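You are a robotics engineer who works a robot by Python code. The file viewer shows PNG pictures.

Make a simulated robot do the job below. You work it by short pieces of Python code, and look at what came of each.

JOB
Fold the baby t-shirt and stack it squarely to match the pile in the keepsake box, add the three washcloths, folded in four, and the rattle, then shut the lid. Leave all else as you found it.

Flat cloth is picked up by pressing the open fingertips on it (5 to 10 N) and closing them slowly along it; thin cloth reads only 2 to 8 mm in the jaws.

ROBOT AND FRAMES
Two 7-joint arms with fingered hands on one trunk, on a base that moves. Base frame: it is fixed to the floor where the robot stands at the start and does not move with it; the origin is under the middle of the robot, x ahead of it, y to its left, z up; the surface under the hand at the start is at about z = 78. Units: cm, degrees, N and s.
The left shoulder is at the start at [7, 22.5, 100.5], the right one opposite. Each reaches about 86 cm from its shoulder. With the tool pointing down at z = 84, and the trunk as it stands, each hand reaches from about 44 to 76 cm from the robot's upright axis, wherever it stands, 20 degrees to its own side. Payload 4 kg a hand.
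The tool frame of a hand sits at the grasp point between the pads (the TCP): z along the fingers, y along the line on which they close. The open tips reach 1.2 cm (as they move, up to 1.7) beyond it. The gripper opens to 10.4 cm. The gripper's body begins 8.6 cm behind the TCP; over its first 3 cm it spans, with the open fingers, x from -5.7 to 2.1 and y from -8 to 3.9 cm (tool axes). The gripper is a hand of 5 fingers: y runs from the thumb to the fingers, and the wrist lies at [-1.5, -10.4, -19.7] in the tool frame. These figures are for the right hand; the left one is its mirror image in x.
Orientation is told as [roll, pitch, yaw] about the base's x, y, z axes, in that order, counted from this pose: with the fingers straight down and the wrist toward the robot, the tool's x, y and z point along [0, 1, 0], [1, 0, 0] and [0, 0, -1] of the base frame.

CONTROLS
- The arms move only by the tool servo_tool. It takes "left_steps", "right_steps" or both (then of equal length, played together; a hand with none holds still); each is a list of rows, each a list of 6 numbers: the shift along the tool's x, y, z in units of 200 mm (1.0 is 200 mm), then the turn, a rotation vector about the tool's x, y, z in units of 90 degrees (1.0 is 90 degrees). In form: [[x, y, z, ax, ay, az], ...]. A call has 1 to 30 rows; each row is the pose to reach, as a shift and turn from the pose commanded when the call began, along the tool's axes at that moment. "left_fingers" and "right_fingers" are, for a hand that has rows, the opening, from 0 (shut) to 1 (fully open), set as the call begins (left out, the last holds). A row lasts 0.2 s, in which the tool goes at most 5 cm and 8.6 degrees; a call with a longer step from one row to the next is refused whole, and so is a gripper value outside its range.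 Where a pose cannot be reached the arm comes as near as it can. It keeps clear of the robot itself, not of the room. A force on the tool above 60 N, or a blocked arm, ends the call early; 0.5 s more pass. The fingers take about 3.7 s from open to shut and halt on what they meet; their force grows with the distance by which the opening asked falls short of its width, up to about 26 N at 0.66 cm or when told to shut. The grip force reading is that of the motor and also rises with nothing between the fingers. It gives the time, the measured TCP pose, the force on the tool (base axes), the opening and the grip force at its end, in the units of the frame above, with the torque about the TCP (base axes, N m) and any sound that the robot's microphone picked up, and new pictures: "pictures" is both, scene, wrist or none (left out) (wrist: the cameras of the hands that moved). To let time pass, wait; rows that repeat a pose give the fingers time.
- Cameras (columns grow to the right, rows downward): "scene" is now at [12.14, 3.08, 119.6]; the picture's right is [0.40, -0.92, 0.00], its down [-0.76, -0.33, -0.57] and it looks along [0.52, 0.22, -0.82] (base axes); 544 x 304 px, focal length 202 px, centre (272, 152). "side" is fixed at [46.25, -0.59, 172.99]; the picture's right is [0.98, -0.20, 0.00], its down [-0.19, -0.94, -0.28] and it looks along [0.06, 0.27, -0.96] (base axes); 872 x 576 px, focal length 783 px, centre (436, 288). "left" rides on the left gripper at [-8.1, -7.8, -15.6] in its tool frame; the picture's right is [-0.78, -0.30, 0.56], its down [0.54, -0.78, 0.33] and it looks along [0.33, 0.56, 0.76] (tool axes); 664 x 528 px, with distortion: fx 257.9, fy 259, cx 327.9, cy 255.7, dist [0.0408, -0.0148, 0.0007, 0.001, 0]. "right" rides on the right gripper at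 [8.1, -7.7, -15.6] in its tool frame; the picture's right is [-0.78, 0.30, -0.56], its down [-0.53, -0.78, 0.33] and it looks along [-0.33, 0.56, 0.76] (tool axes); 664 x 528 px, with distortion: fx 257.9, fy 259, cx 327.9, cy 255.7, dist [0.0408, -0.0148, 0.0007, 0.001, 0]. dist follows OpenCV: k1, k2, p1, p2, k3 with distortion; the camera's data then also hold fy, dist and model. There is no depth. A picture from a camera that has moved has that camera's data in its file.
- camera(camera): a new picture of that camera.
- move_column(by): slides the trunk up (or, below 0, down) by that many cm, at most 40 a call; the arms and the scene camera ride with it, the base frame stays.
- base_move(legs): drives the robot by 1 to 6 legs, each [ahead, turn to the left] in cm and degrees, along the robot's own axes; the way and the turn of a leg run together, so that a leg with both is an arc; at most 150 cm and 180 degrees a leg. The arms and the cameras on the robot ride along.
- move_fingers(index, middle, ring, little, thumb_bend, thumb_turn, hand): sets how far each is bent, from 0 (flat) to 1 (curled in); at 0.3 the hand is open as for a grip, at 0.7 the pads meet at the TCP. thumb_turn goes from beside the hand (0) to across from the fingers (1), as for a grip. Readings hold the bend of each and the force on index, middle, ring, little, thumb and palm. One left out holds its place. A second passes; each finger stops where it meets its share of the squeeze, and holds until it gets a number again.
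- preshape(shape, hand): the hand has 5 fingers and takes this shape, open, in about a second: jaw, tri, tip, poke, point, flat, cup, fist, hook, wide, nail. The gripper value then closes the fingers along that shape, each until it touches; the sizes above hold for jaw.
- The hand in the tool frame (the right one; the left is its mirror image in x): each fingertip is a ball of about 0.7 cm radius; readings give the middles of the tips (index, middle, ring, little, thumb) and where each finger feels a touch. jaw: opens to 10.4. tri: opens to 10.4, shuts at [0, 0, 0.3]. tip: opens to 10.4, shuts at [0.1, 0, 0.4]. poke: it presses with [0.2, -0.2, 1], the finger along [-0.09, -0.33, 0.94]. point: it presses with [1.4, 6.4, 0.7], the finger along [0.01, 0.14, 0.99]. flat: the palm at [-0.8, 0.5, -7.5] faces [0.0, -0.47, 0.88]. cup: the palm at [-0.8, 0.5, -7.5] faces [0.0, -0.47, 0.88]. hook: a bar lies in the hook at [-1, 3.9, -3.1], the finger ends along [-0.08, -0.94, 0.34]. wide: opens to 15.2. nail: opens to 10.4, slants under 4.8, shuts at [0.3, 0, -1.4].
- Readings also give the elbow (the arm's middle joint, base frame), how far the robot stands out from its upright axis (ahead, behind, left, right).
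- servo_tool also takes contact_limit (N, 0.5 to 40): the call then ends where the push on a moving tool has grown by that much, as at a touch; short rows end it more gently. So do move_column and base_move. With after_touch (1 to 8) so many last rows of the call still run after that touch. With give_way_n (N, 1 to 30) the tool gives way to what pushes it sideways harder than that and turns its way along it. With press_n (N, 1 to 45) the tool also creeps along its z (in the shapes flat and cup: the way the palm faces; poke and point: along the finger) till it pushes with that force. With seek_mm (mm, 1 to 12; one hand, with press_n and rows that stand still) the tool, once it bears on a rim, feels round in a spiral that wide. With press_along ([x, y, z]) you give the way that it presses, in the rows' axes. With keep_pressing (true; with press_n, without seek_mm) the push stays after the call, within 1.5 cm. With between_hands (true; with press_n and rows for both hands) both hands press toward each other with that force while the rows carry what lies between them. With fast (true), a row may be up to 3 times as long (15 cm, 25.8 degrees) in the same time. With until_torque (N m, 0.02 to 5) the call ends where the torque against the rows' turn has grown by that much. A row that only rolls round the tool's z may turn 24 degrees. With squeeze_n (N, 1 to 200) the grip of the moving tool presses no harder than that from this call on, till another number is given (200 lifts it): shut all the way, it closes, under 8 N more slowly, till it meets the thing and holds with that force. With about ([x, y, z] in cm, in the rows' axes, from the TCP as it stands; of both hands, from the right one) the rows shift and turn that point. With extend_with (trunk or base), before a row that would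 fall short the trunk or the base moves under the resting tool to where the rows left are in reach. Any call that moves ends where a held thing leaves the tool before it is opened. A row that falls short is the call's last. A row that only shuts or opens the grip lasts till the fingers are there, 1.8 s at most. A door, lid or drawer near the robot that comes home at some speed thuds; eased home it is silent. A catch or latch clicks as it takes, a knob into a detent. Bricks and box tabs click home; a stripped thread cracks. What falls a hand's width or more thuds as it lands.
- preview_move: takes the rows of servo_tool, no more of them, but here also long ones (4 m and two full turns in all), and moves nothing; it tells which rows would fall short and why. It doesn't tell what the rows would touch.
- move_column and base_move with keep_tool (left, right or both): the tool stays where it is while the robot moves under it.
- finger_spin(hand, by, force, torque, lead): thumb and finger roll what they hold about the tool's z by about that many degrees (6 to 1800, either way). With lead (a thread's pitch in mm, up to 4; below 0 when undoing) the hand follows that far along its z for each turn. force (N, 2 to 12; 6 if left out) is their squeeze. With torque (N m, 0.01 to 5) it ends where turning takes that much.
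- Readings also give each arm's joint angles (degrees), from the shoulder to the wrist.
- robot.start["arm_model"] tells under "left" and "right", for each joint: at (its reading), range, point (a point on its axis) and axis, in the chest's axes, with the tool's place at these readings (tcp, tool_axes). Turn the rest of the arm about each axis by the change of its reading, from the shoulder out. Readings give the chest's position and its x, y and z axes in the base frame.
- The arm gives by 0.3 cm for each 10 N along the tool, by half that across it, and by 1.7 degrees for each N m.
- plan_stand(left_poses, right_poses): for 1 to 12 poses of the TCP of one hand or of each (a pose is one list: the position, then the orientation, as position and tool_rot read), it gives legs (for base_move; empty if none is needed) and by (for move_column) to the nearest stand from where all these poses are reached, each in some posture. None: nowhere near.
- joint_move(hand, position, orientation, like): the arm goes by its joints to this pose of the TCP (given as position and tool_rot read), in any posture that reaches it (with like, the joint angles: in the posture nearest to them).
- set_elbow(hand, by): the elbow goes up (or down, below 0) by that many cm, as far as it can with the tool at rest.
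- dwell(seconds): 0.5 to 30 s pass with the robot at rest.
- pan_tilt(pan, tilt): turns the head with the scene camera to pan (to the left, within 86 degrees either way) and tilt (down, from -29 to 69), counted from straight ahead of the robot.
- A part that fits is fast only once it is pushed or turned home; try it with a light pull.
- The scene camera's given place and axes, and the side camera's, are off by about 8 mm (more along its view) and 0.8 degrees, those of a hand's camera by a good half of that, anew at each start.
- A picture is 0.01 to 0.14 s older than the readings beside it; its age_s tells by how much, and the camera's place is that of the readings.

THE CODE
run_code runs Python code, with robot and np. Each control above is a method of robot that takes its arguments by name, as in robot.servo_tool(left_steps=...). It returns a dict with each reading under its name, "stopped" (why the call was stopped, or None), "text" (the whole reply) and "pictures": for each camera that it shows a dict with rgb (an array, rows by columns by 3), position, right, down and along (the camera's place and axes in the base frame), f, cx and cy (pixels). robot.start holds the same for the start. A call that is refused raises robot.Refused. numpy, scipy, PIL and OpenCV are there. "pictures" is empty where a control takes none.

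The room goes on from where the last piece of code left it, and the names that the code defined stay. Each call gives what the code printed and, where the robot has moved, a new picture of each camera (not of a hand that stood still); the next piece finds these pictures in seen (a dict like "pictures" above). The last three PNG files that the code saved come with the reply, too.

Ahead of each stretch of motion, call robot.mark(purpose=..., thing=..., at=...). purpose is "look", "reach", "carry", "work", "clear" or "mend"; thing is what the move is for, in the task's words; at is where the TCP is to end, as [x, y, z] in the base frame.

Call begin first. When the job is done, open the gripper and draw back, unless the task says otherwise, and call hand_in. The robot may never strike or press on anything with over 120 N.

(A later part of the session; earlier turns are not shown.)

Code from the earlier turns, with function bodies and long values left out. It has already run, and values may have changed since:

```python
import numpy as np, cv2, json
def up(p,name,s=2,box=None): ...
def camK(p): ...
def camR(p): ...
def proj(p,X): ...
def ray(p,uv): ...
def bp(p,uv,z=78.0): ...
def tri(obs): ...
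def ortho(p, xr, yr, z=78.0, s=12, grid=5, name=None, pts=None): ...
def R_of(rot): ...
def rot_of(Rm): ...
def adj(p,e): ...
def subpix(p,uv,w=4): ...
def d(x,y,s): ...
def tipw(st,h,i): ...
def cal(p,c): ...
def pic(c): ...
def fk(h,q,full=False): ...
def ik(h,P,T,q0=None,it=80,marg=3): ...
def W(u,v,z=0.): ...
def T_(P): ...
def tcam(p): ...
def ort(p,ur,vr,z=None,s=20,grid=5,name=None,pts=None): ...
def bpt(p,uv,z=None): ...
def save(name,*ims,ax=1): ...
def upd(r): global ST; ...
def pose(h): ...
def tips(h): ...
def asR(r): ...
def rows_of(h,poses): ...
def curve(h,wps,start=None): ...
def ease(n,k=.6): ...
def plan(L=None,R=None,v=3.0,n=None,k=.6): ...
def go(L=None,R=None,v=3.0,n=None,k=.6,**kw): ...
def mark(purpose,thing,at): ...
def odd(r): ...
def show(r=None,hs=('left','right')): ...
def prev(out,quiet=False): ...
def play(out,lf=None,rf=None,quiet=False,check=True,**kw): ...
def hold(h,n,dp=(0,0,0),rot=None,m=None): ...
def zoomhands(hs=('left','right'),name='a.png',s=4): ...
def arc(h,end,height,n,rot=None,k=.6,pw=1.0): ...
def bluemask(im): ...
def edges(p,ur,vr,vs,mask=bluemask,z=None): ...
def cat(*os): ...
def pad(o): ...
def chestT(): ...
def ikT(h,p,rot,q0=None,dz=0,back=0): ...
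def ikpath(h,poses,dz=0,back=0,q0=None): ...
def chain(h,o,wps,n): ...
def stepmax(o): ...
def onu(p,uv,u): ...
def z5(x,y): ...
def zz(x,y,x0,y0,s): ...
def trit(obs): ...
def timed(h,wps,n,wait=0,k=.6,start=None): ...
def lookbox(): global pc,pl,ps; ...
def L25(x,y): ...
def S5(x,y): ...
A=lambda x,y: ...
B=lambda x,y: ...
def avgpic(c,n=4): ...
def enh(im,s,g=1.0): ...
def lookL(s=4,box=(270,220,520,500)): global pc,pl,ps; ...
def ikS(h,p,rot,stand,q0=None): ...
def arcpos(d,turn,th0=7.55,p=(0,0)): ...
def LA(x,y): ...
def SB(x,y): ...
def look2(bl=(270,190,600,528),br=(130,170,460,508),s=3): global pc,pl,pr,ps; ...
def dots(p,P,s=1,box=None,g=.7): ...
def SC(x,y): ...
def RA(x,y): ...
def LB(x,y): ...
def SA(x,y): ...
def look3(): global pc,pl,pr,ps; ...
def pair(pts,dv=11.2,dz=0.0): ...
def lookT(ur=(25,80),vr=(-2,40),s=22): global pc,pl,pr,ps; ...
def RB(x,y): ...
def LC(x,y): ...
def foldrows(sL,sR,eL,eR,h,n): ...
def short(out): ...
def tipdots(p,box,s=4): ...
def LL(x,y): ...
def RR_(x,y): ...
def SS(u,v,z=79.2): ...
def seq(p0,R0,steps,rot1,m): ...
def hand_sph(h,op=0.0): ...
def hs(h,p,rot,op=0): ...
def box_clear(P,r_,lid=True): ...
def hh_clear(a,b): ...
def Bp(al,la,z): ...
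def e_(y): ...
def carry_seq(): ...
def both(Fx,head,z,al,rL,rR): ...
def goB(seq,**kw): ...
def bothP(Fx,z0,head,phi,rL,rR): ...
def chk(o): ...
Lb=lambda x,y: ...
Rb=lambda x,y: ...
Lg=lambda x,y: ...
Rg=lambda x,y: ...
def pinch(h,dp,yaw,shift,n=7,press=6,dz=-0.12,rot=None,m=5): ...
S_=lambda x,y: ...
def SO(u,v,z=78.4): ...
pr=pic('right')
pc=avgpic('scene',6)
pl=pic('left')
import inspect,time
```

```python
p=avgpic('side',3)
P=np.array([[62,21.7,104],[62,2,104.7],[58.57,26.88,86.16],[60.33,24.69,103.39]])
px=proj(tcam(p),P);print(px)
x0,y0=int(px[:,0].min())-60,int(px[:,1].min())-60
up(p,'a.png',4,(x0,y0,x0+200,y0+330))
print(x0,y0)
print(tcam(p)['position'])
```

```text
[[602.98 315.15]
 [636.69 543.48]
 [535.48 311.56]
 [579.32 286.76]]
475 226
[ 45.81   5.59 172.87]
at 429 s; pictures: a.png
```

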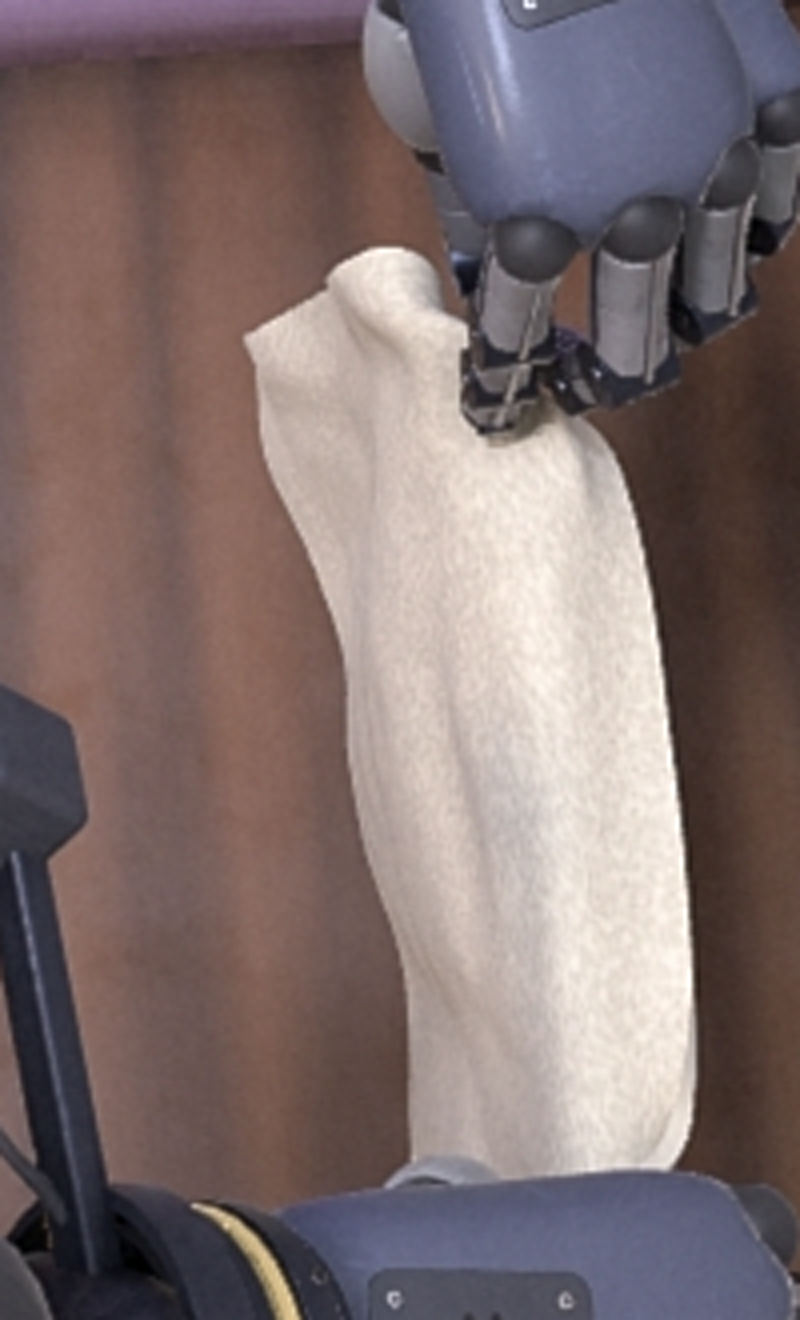

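```python
L=[((62.0,21.4,97.6),[0,-18,-75]),((56.5,21.3,93.0),[0,-14,-75]),((45.0,21.3,85.3),[0,-10,-75])]
R=[((62.0,2.2,100.4),[0,-20,-5]),((56.5,2.2,95.7),[0,-20,-5]),((45.0,2.2,88.0),[0,-20,-5])]
o=plan(L,R,v=2.0)
print(type(o), {k:(len(v) if hasattr(v,'__len__') else v) for k,v in o.items()} if isinstance(o,dict) else len(o))
chk(o); print(short(o))
for h in o:
    print(h, type(o[h]), np.round([q[0] for q in o[h]],1).tolist())
```

```text
<class 'dict'> {'left': 14, 'right': 14}
hh 12.3 box [np.float64(10.1), np.float64(15.5)]
OK
left <class 'list'> [[62.1, 21.7, 103.2], [62.0, 21.6, 101.6], [62.0, 21.5, 99.8], [62.0, 21.4, 97.9], [61.3, 21.4, 96.1], [59.0, 21.3, 94.6], [56.6, 21.3, 93.1], [54.5, 21.3, 91.5], [52.5, 21.3, 90.1], [50.5, 21.3, 88.7], [48.7, 21.3, 87.6], [47.2, 21.3, 86.6], [45.9, 21.3, 85.8], [45.0, 21.3, 85.3]]
right <class 'list'> [[62.0, 2.0, 104.0], [62.0, 2.1, 102.5], [62.0, 2.2, 100.9], [61.7, 2.2, 99.4], [60.0, 2.2, 97.9], [57.8, 2.2, 96.5], [55.7, 2.2, 95.1], [53.8, 2.2, 93.7], [51.9, 2.2, 92.4], [50.1, 2.2, 91.1], [48.5, 2.2, 90.1], [47.0, 2.2, 89.2], [45.8, 2.2, 88.5], [45.0, 2.2, 88.0]]
at 429 s; pictures: scene, side
```

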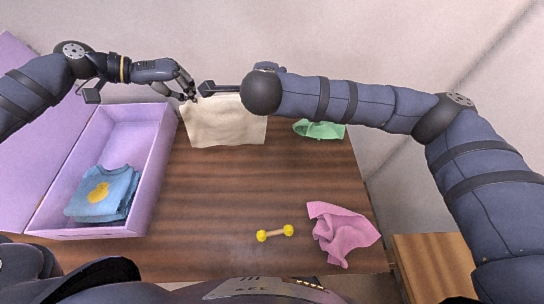

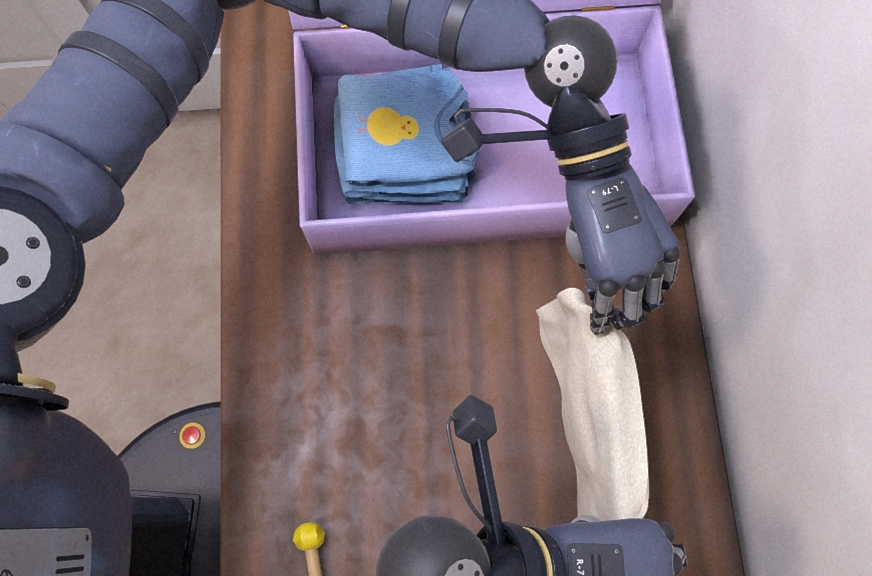

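```python
def couple(o,off1,frac=0.35):
    # left follows right with an offset that eases to off1
    off0=pose('left')[0]-pose('right')[0]
    n=len(o['right']);out=[]
    for i,(q,ql) in enumerate(zip(o['right'],o['left'])):
        t=min(1,(i+1)/(n*frac));t=t*t*(3-2*t)
        out.append((q[0]+off0*(1-t)+np.array(off1)*t,)+tuple(ql[1:]))
    return {'left':out,'right':o['right']}
o=couple(plan(L,R,v=1.9),(0,19.1,-2.7))
chk(o);print(short(o))
mark('work','beige washcloth',(45,21.3,85.3))
r=play(o,lf=0,rf=0,squeeze_n=200)
lookT((25,75),(-5,40),18)
save('b.png',enh(pc['rgb'],2))
save('c.png',pl['rgb'],pr['rgb'])
```

```text
hh 12.3 box [np.float64(10.1), np.float64(15.5)]
OK
t 432.3 stopped: None {'stops so far': 1}
  left [45.06 21.4  85.42] [ -0.3  -10.3  -74.65] F [ 1.47 -2.73  0.8 ] w 0.0 gf 26.5 [0.0, 0.0, 0.0, 0.1, 0.0, 0.0]
  right [45.04  2.15 88.03] [  0.2  -20.1   -5.15] F [ 0.85  5.76 -1.7 ] w 0.0 gf 26.3 [0.1, 0.1, 0.0, 0.1, 0.0, 0.0]
at 432 s; pictures: scene, right, left, side, a.png, b.png, c.png
```

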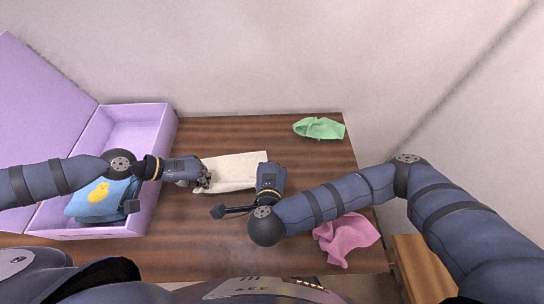

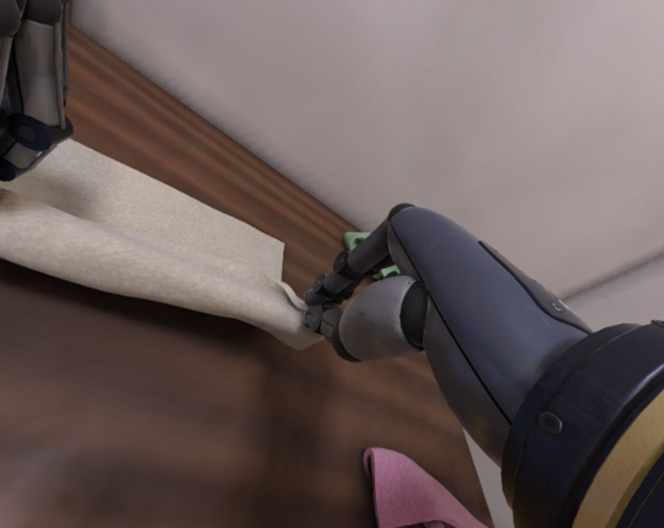

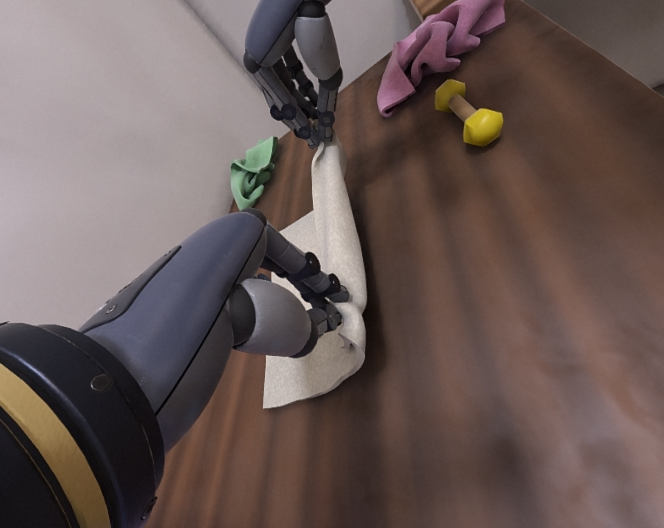

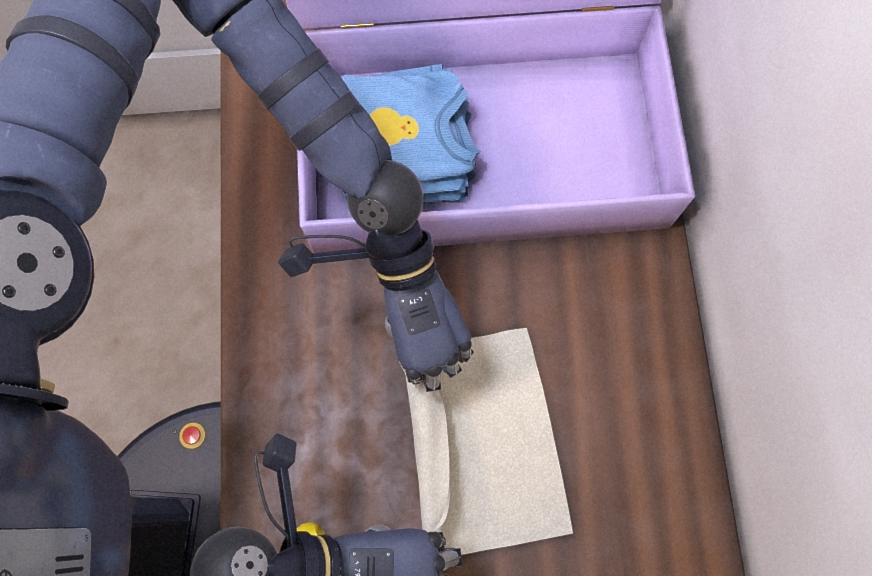

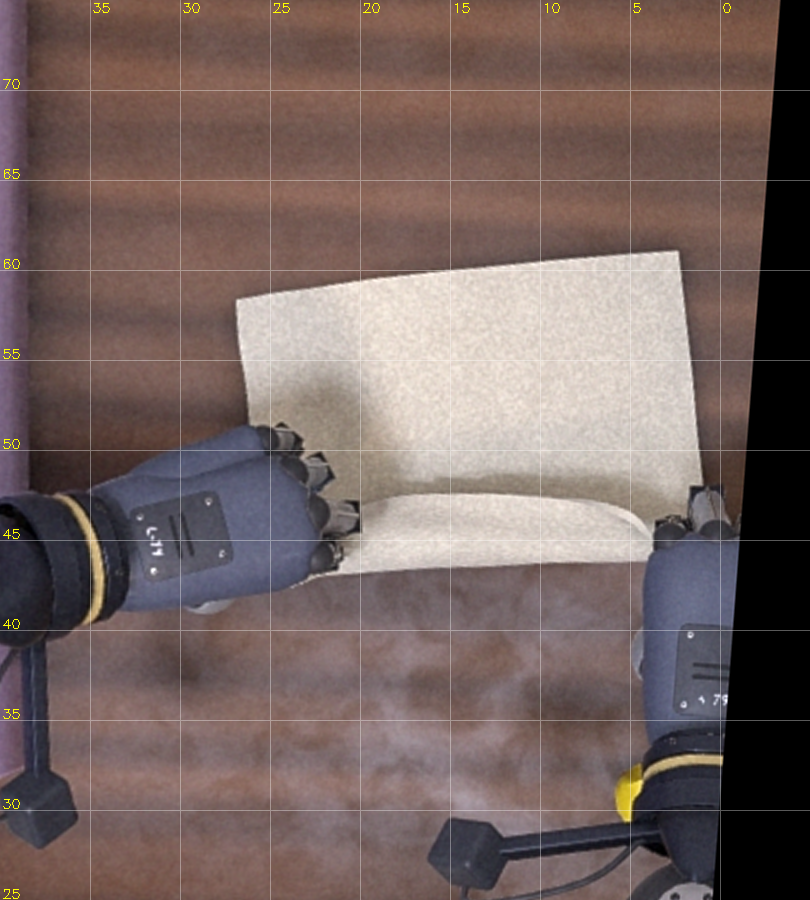

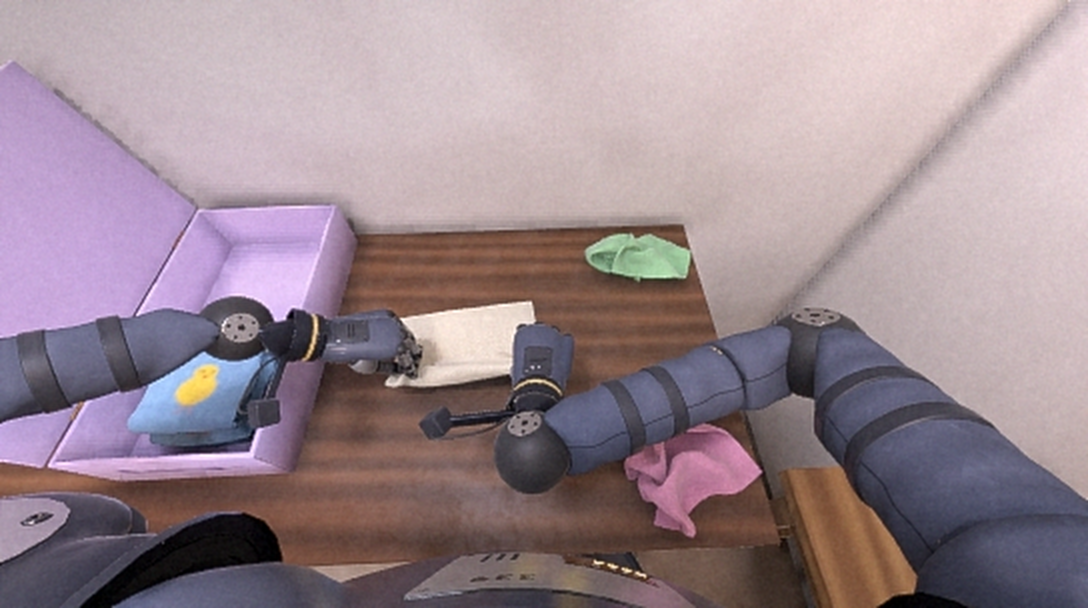

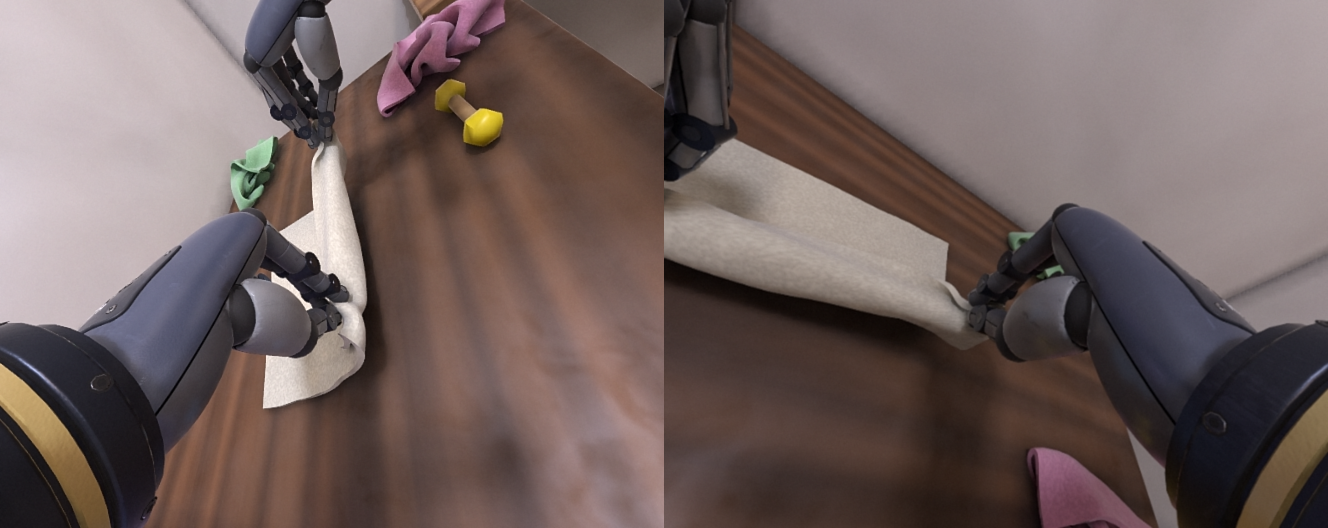

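```python
up(pl,'a.png',4,(240,120,400,420))
up(pr,'b.png',3,(0,130,380,400))
up(pc,'c.png',8,(180,140,290,210))
print(bpt(pl,(263,408),78.4),bpt(pr,(284,243),78.4))
```

```text
[58.67 26.92 78.4 ] [61.28  2.3  78.4 ]
at 432 s; pictures: a.png, b.png, c.png
```

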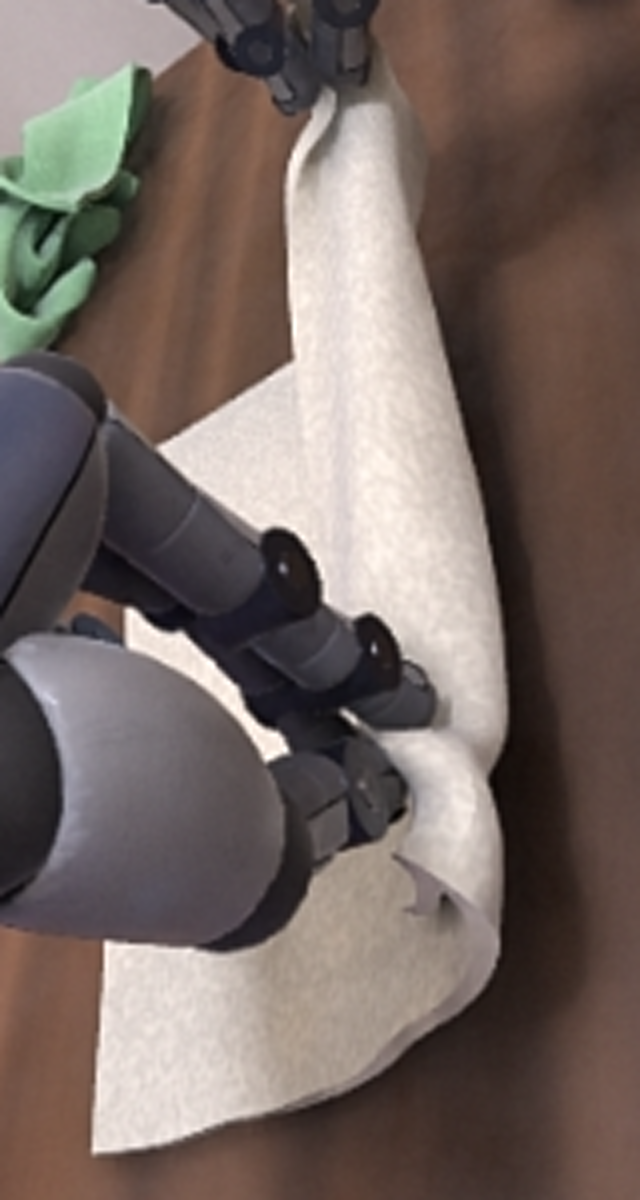

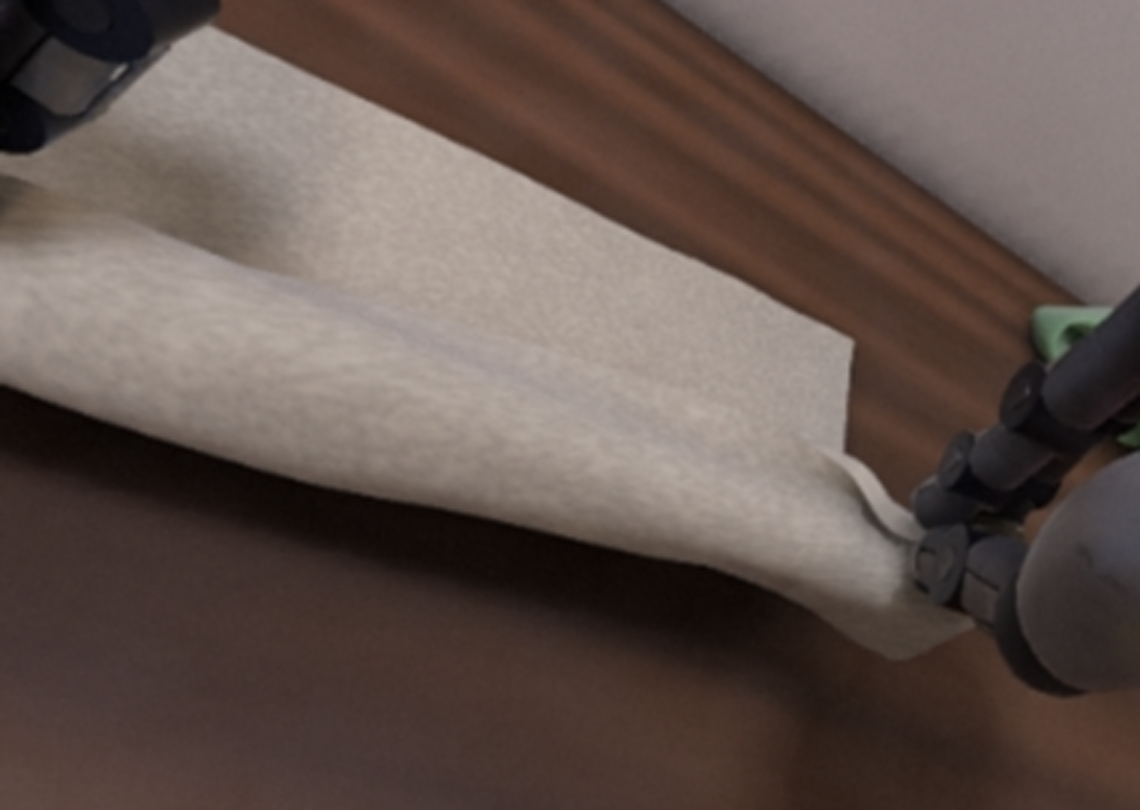

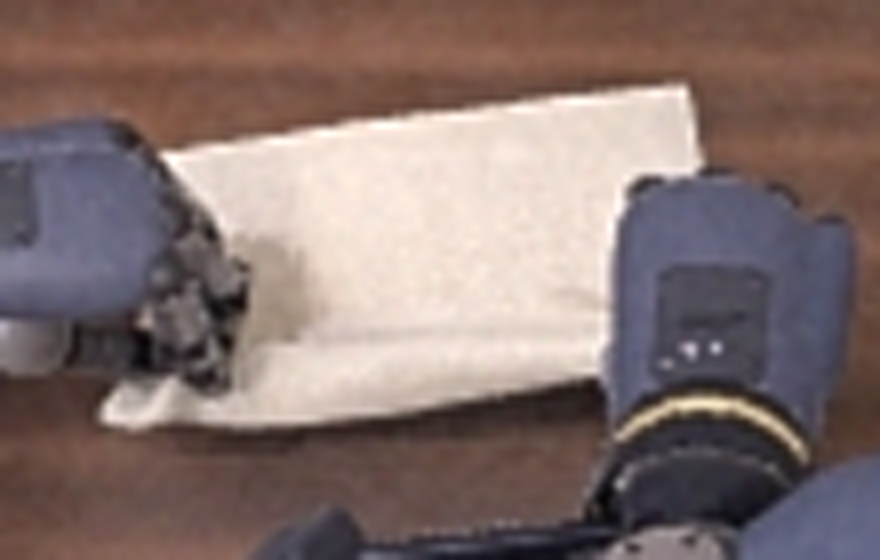

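```python
def ray(p,px):
    a=bpt(p,px,78.4);b=bpt(p,px,88.0);return a,b
for z in [82,83,84,85,86]:
    print(z,'corner',np.round(bpt(pl,(240+393/4,120+853/4),z),1),'barb',np.round(bpt(pl,(240+403/4,120+910/4),z),1),'scene tip',np.round(bpt(pc,(180+100/8,140+410/8),z),1))
for q in [(200,1140),(300,1110),(380,1070),(450,1020),(497,960)]:
    print(q,[np.round(bpt(pl,(240+q[0]/4,120+q[1]/4),z),1).tolist() for z in (78.4,80,82,84)])
print(tips('left'))
up(pl,'a.png',10,(310,290,380,380))
p=avgpic('side',3);up(p,'b.png',5,(380,310,540,420))
```

```text
Traceback (most recent call last):
  File "code2", line 23, in bp
    d=ray(p,uv); o=np.array(p['position'],float)
  File "code192", line 2, in ray
    a=bpt(p,px,78.4);b=bpt(p,px,88.0);return a,b
  File "code5", line 11, in bpt
    def bpt(p,uv,z=None): return T_(bp(p,uv,ZT if z is None else z))
                                    ~~^^^^^^^^^^^^^^^^^^^^^^^^^^^^^
  File "code2", line 23, in bp
    d=ray(p,uv); o=np.array(p['position'],float)
RecursionError: maximum recursion depth exceeded
at 432 s; pictures: none, as the robot has not moved
```

```python
import cv2
def ray(p,uv):
    fx=p['f'];fy=p.get('fy',fx)
    if p.get('dist') is not None:
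        K=np.array([[fx,0,p['cx']],[0,fy,p['cy']],[0,0,1.]])
        x,y=cv2.undistortPoints(np.array([[uv]],float),K,np.array(p['dist'],float))[0,0]
    else:
        x,y=(uv[0]-p['cx'])/fx,(uv[1]-p['cy'])/fy
    d=x*np.array(p['right'],float)+y*np.array(p['down'],float)+np.array(p['along'],float)
    return d/np.linalg.norm(d)
print(bpt(pl,(263,408),78.4),bpt(pr,(284,243),78.4),'(should be 58.67 26.92 / 61.28 2.3)')
print(trit([(pl,(263,408)),SO(58.3,26.9,78.2)]))
for z in [82,83,84,85,86]:
    print(z,'corner',np.round(bpt(pl,(240+393/4,120+853/4),z),1),'barb',np.round(bpt(pl,(240+403/4,120+910/4),z),1),'scene tip',np.round(bpt(pc,(180+100/8,140+410/8),z),1))
for q in [(200,1140),(300,1110),(380,1070),(450,1020),(497,960)]:
    print(q,[np.round(bpt(pl,(240+q[0]/4,120+q[1]/4),z),1).tolist() for z in (78.4,80,82,84)])
print(tips('left'))
up(pl,'a.png',10,(310,290,380,380))
p=avgpic('side',3);up(p,'b.png',5,(380,310,540,420))
```

```text
Traceback (most recent call last):
  File "code193", line 11, in <module>
    print(bpt(pl,(263,408),78.4),bpt(pr,(284,243),78.4),'(should be 58.67 26.92 / 61.28 2.3)')
          ~~~^^^^^^^^^^^^^^^^^^^
  File "code5", line 11, in bpt
    def bpt(p,uv,z=None): return T_(bp(p,uv,ZT if z is None else z))
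                                    ~~^^^^^^^^^^^^^^^^^^^^^^^^^^^^^
  File "code2", line 24, in bp
    r=o+d*((z-o[2])/d[:,2])[:,None]
                    ~^^^^^
IndexError: too many indices for array: array is 1-dimensional, but 2 were indexed
at 432 s; pictures: none, as the robot has not moved
```

```python
def ray(p,uv):
    uv=np.atleast_2d(np.array(uv,float))
    fx=p['f'];fy=p.get('fy',fx)
    if p.get('dist') is not None:
        K=np.array([[fx,0,p['cx']],[0,fy,p['cy']],[0,0,1.]])
        xy=cv2.undistortPoints(uv.reshape(-1,1,2),K,np.array(p['dist'],float))[:,0]
    else:
        xy=(uv-[p['cx'],p['cy']])/[fx,fy]
    d=xy[:,:1]*np.array(p['right'],float)+xy[:,1:]*np.array(p['down'],float)+np.array(p['along'],float)
    return d/np.linalg.norm(d,axis=1)[:,None]
print(bpt(pl,(263,408),78.4),bpt(pr,(284,243),78.4),'(should be 58.67 26.92 / 61.28 2.3)')
print(trit([(pl,(263,408)),SO(58.3,26.9,78.2)]))
for z in [82,83,84,85,86]:
    print(z,'corner',np.round(bpt(pl,(240+393/4,120+853/4),z),1),'barb',np.round(bpt(pl,(240+403/4,120+910/4),z),1),'scene tip',np.round(bpt(pc,(180+100/8,140+410/8),z),1))
for q in [(200,1140),(300,1110),(380,1070),(450,1020),(497,960)]:
    print(q,[np.round(bpt(pl,(240+q[0]/4,120+q[1]/4),z),1).tolist() for z in (78.4,80,82,84)])
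print(tips('left'))
up(pl,'a.png',10,(310,290,380,380))
p=avgpic('side',3);up(p,'b.png',5,(380,310,540,420))
```

```text
[58.67 26.92 78.4 ] [61.28  2.3  78.4 ] (should be 58.67 26.92 / 61.28 2.3)
(array([58.26, 26.88, 78.71]), [[0.5, -1.0], [0.2, -0.7]])
82 corner [46.7 22.4 82. ] barb [46.4 23.6 82. ] scene tip [44.5 25.7 82. ]
83 corner [46.  22.8 83. ] barb [45.8 23.9 83. ] scene tip [44.1 25.3 83. ]
84 corner [45.3 23.2 84. ] barb [45.1 24.2 84. ] scene tip [43.7 24.9 84. ]
85 corner [44.6 23.6 85. ] barb [44.4 24.6 85. ] scene tip [43.3 24.5 85. ]
86 corner [43.9 24.  86. ] barb [43.7 24.9 86. ] scene tip [42.9 24.1 86. ]
(200, 1140) [[54.9, 26.8, 78.4], [53.3, 27.0, 80.0], [51.4, 27.2, 82.0], [49.5, 27.5, 84.0]]
(300, 1110) [[51.8, 26.3, 78.4], [50.5, 26.6, 80.0], [48.8, 26.9, 82.0], [47.2, 27.1, 84.0]]
(380, 1070) [[49.6, 25.7, 78.4], [48.4, 26.0, 80.0], [47.0, 26.3, 82.0], [45.6, 26.7, 84.0]]
(450, 1020) [[47.7, 24.8, 78.4], [46.7, 25.2, 80.0], [45.4, 25.6, 82.0], [44.2, 26.0, 84.0]]
(497, 960) [[46.4, 23.8, 78.4], [45.5, 24.2, 80.0], [44.4, 24.7, 82.0], [43.3, 25.2, 84.0]]
[[44.47 20.66 84.99]
 [45.92 21.4  85.14]
 [47.54 22.57 85.52]
 [49.26 22.56 86.58]
 [45.17 22.04 85.12]]
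at 432 s; pictures: a.png, b.png
```

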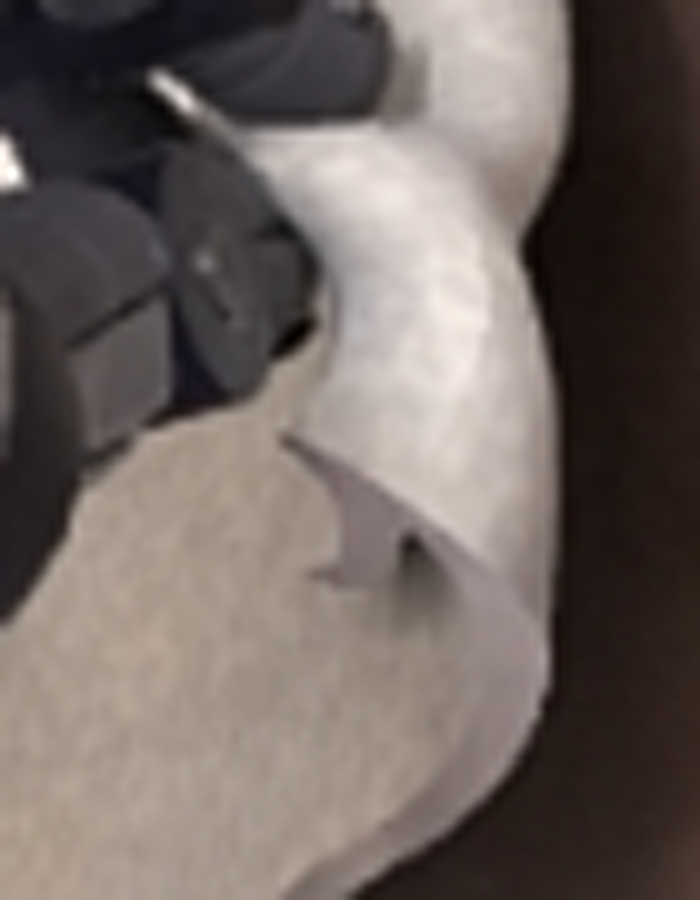

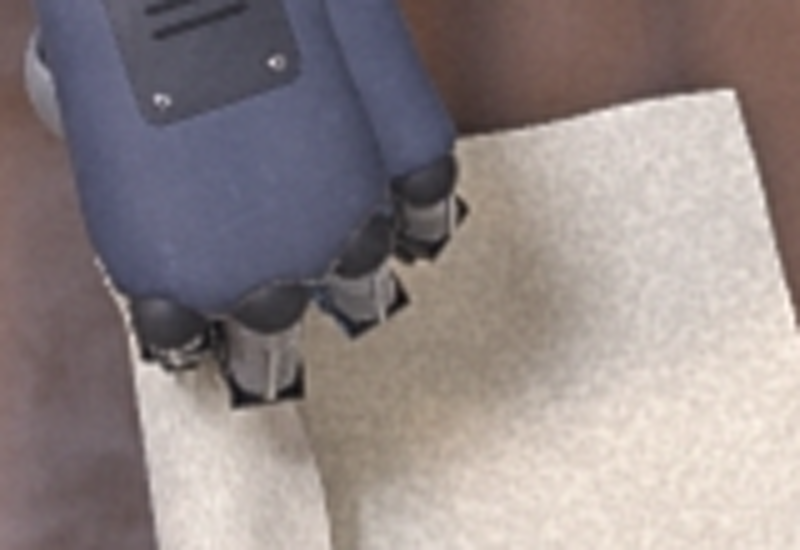

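```python
L=[((50,22.3,85.8),[0,-10,-71]),((54.3,23.2,84.8),[0,-10,-68]),((56.8,23.6,83.2),[0,-8,-66])]
R=[((52,3.2,87.8),[0,-20,-1]),((57.3,4.2,85.4),[0,-20,3]),((60.2,4.6,82.8),[0,-20,5])]
o=plan(L,R,v=1.7)
chk(o);print(short(o), [round(float(np.linalg.norm(a[0]-b[0])),1) for a,b in zip(o['left'],o['right'])])
mark('work','beige washcloth',(56.8,23.6,83.2))
r=play(o)
lookT((35,70),(-3,35),22)
up(pl,'b.png',3,(220,120,420,440))
up(pr,'c.png',3,(0,130,380,440))
```

```text
hh 11.2 box [np.float64(7.8), np.float64(17.2)]
OK [19.4, 19.4, 19.3, 19.3, 19.3, 19.3, 19.2, 19.3, 19.3, 19.3]
t 434.8 stopped: None {'stops so far': 1}
  left [56.82 23.55 83.12] [  0.2   -7.8  -66.15] F [ 1.18 -3.58  0.5 ] w 0.0 gf 25.5 [0.0, 0.1, 0.1, 0.0, 0.0, 0.0]
  right [60.1   4.59 82.73] [ -0.3  -19.9    5.25] F [ 0.69  3.92 -1.  ] w 0.0 gf 25.7 [0.1, 0.1, 0.0, 0.1, 0.0, 0.1]
at 435 s; pictures: scene, right, left, side, a.png, b.png, c.png
```

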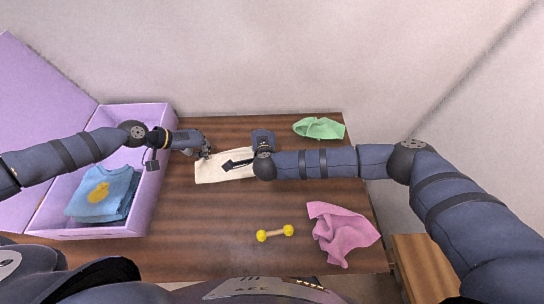

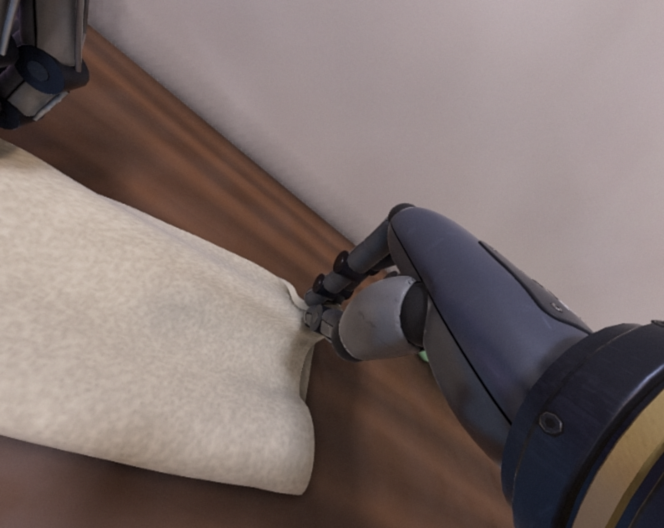

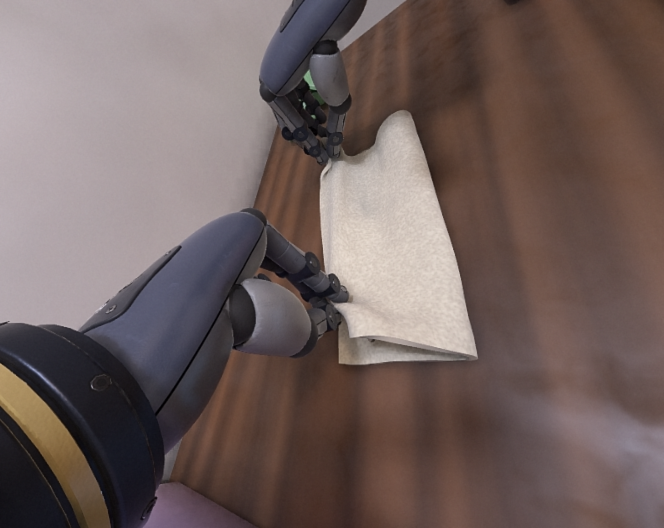

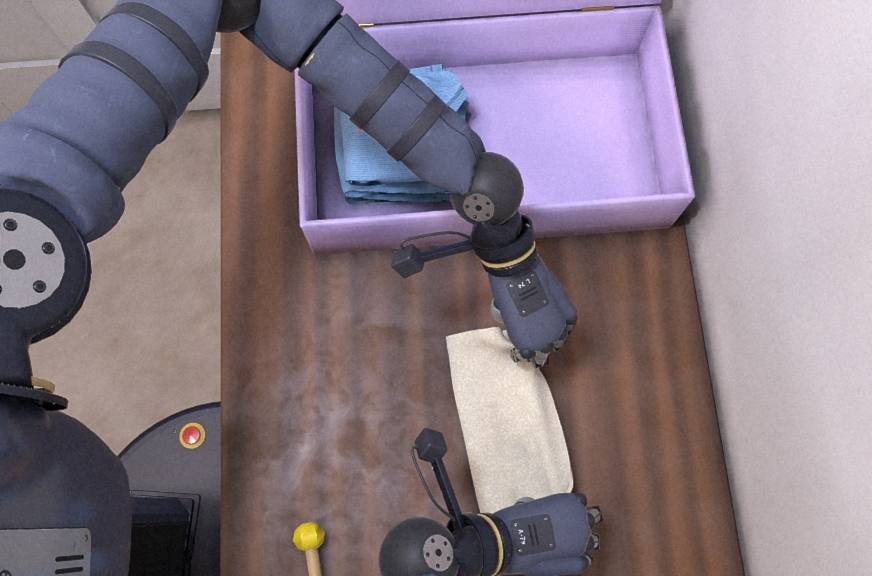

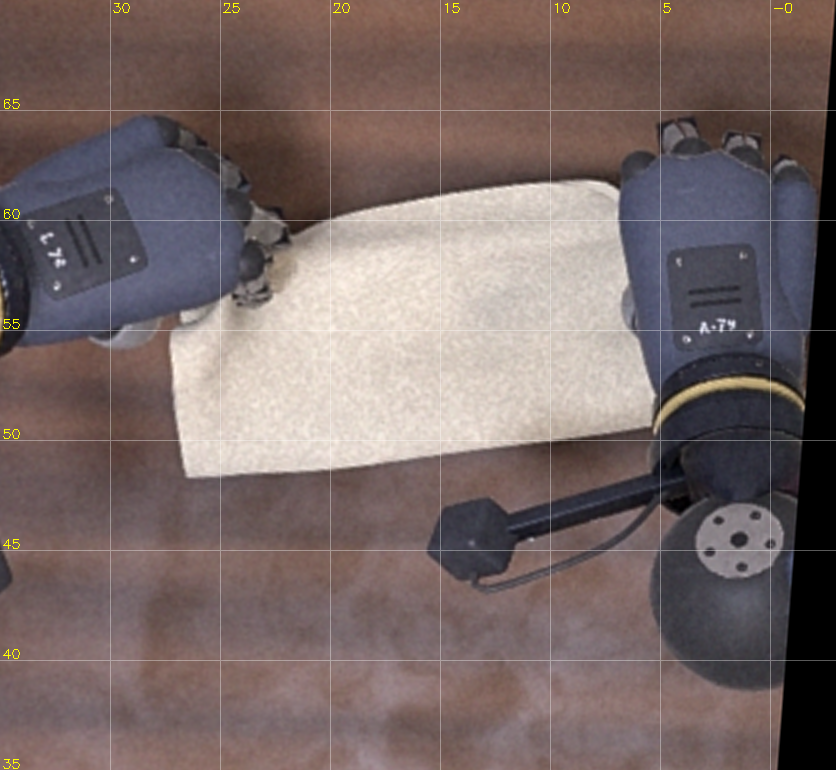

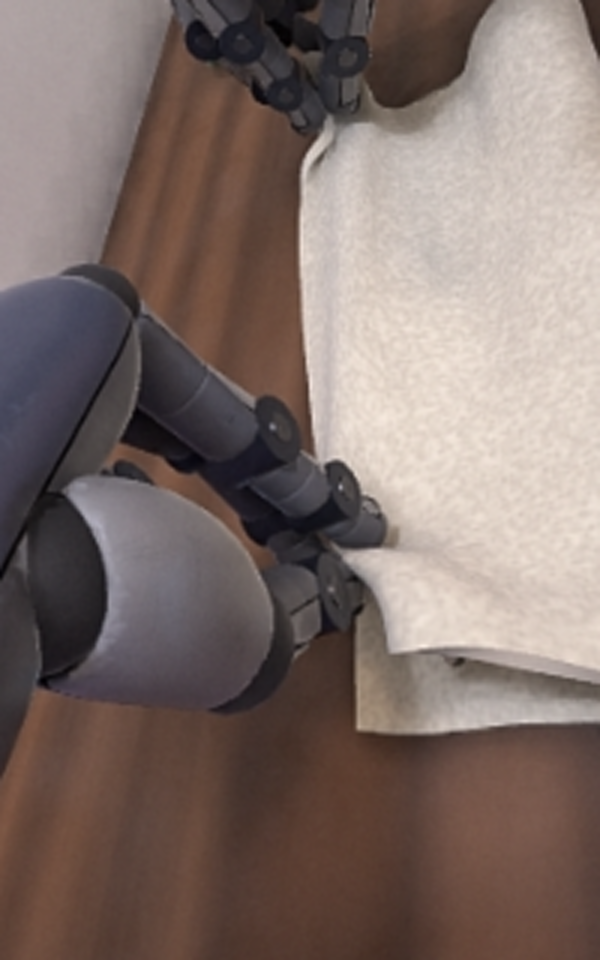

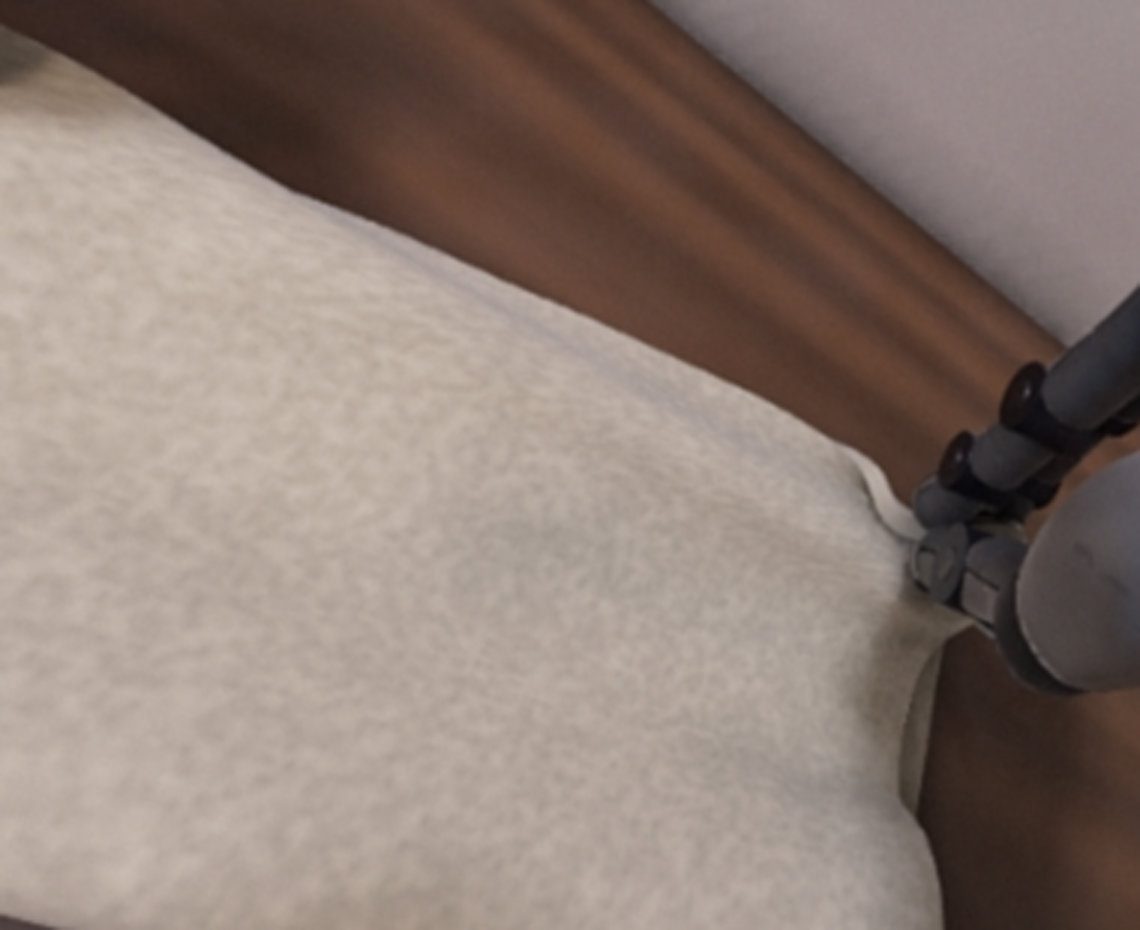

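```python
pl=avgpic('left',6)
up(pl,'a.png',8,(320,290,490,380))
print([np.round(bpt(pl,q,z),1) for q,z in [((339,363),78.4),((477,359),78.8),((351,336),82.5),((372,341),81)]])
pr=avgpic('right',6)
up(pr,'b.png',7,(240,260,360,420))
print([np.round(bpt(pr,q,z),1) for q,z in [((302,494),78.8),((313,345),78.4),((305,395),78.4)]])
pc=avgpic('scene',6);up(pc,'c.png',9,(180,130,290,195))
```

```text
[array([58.9, 27. , 78.4]), array([48.6, 26.4, 78.8]), array([55.2, 25.8, 82.5]), array([54.5, 25.8, 81. ])]
[array([51.3,  1. , 78.8]), array([60.1,  2.3, 78.4]), array([56.2,  2. , 78.4])]
at 435 s; pictures: a.png, b.png, c.png
```

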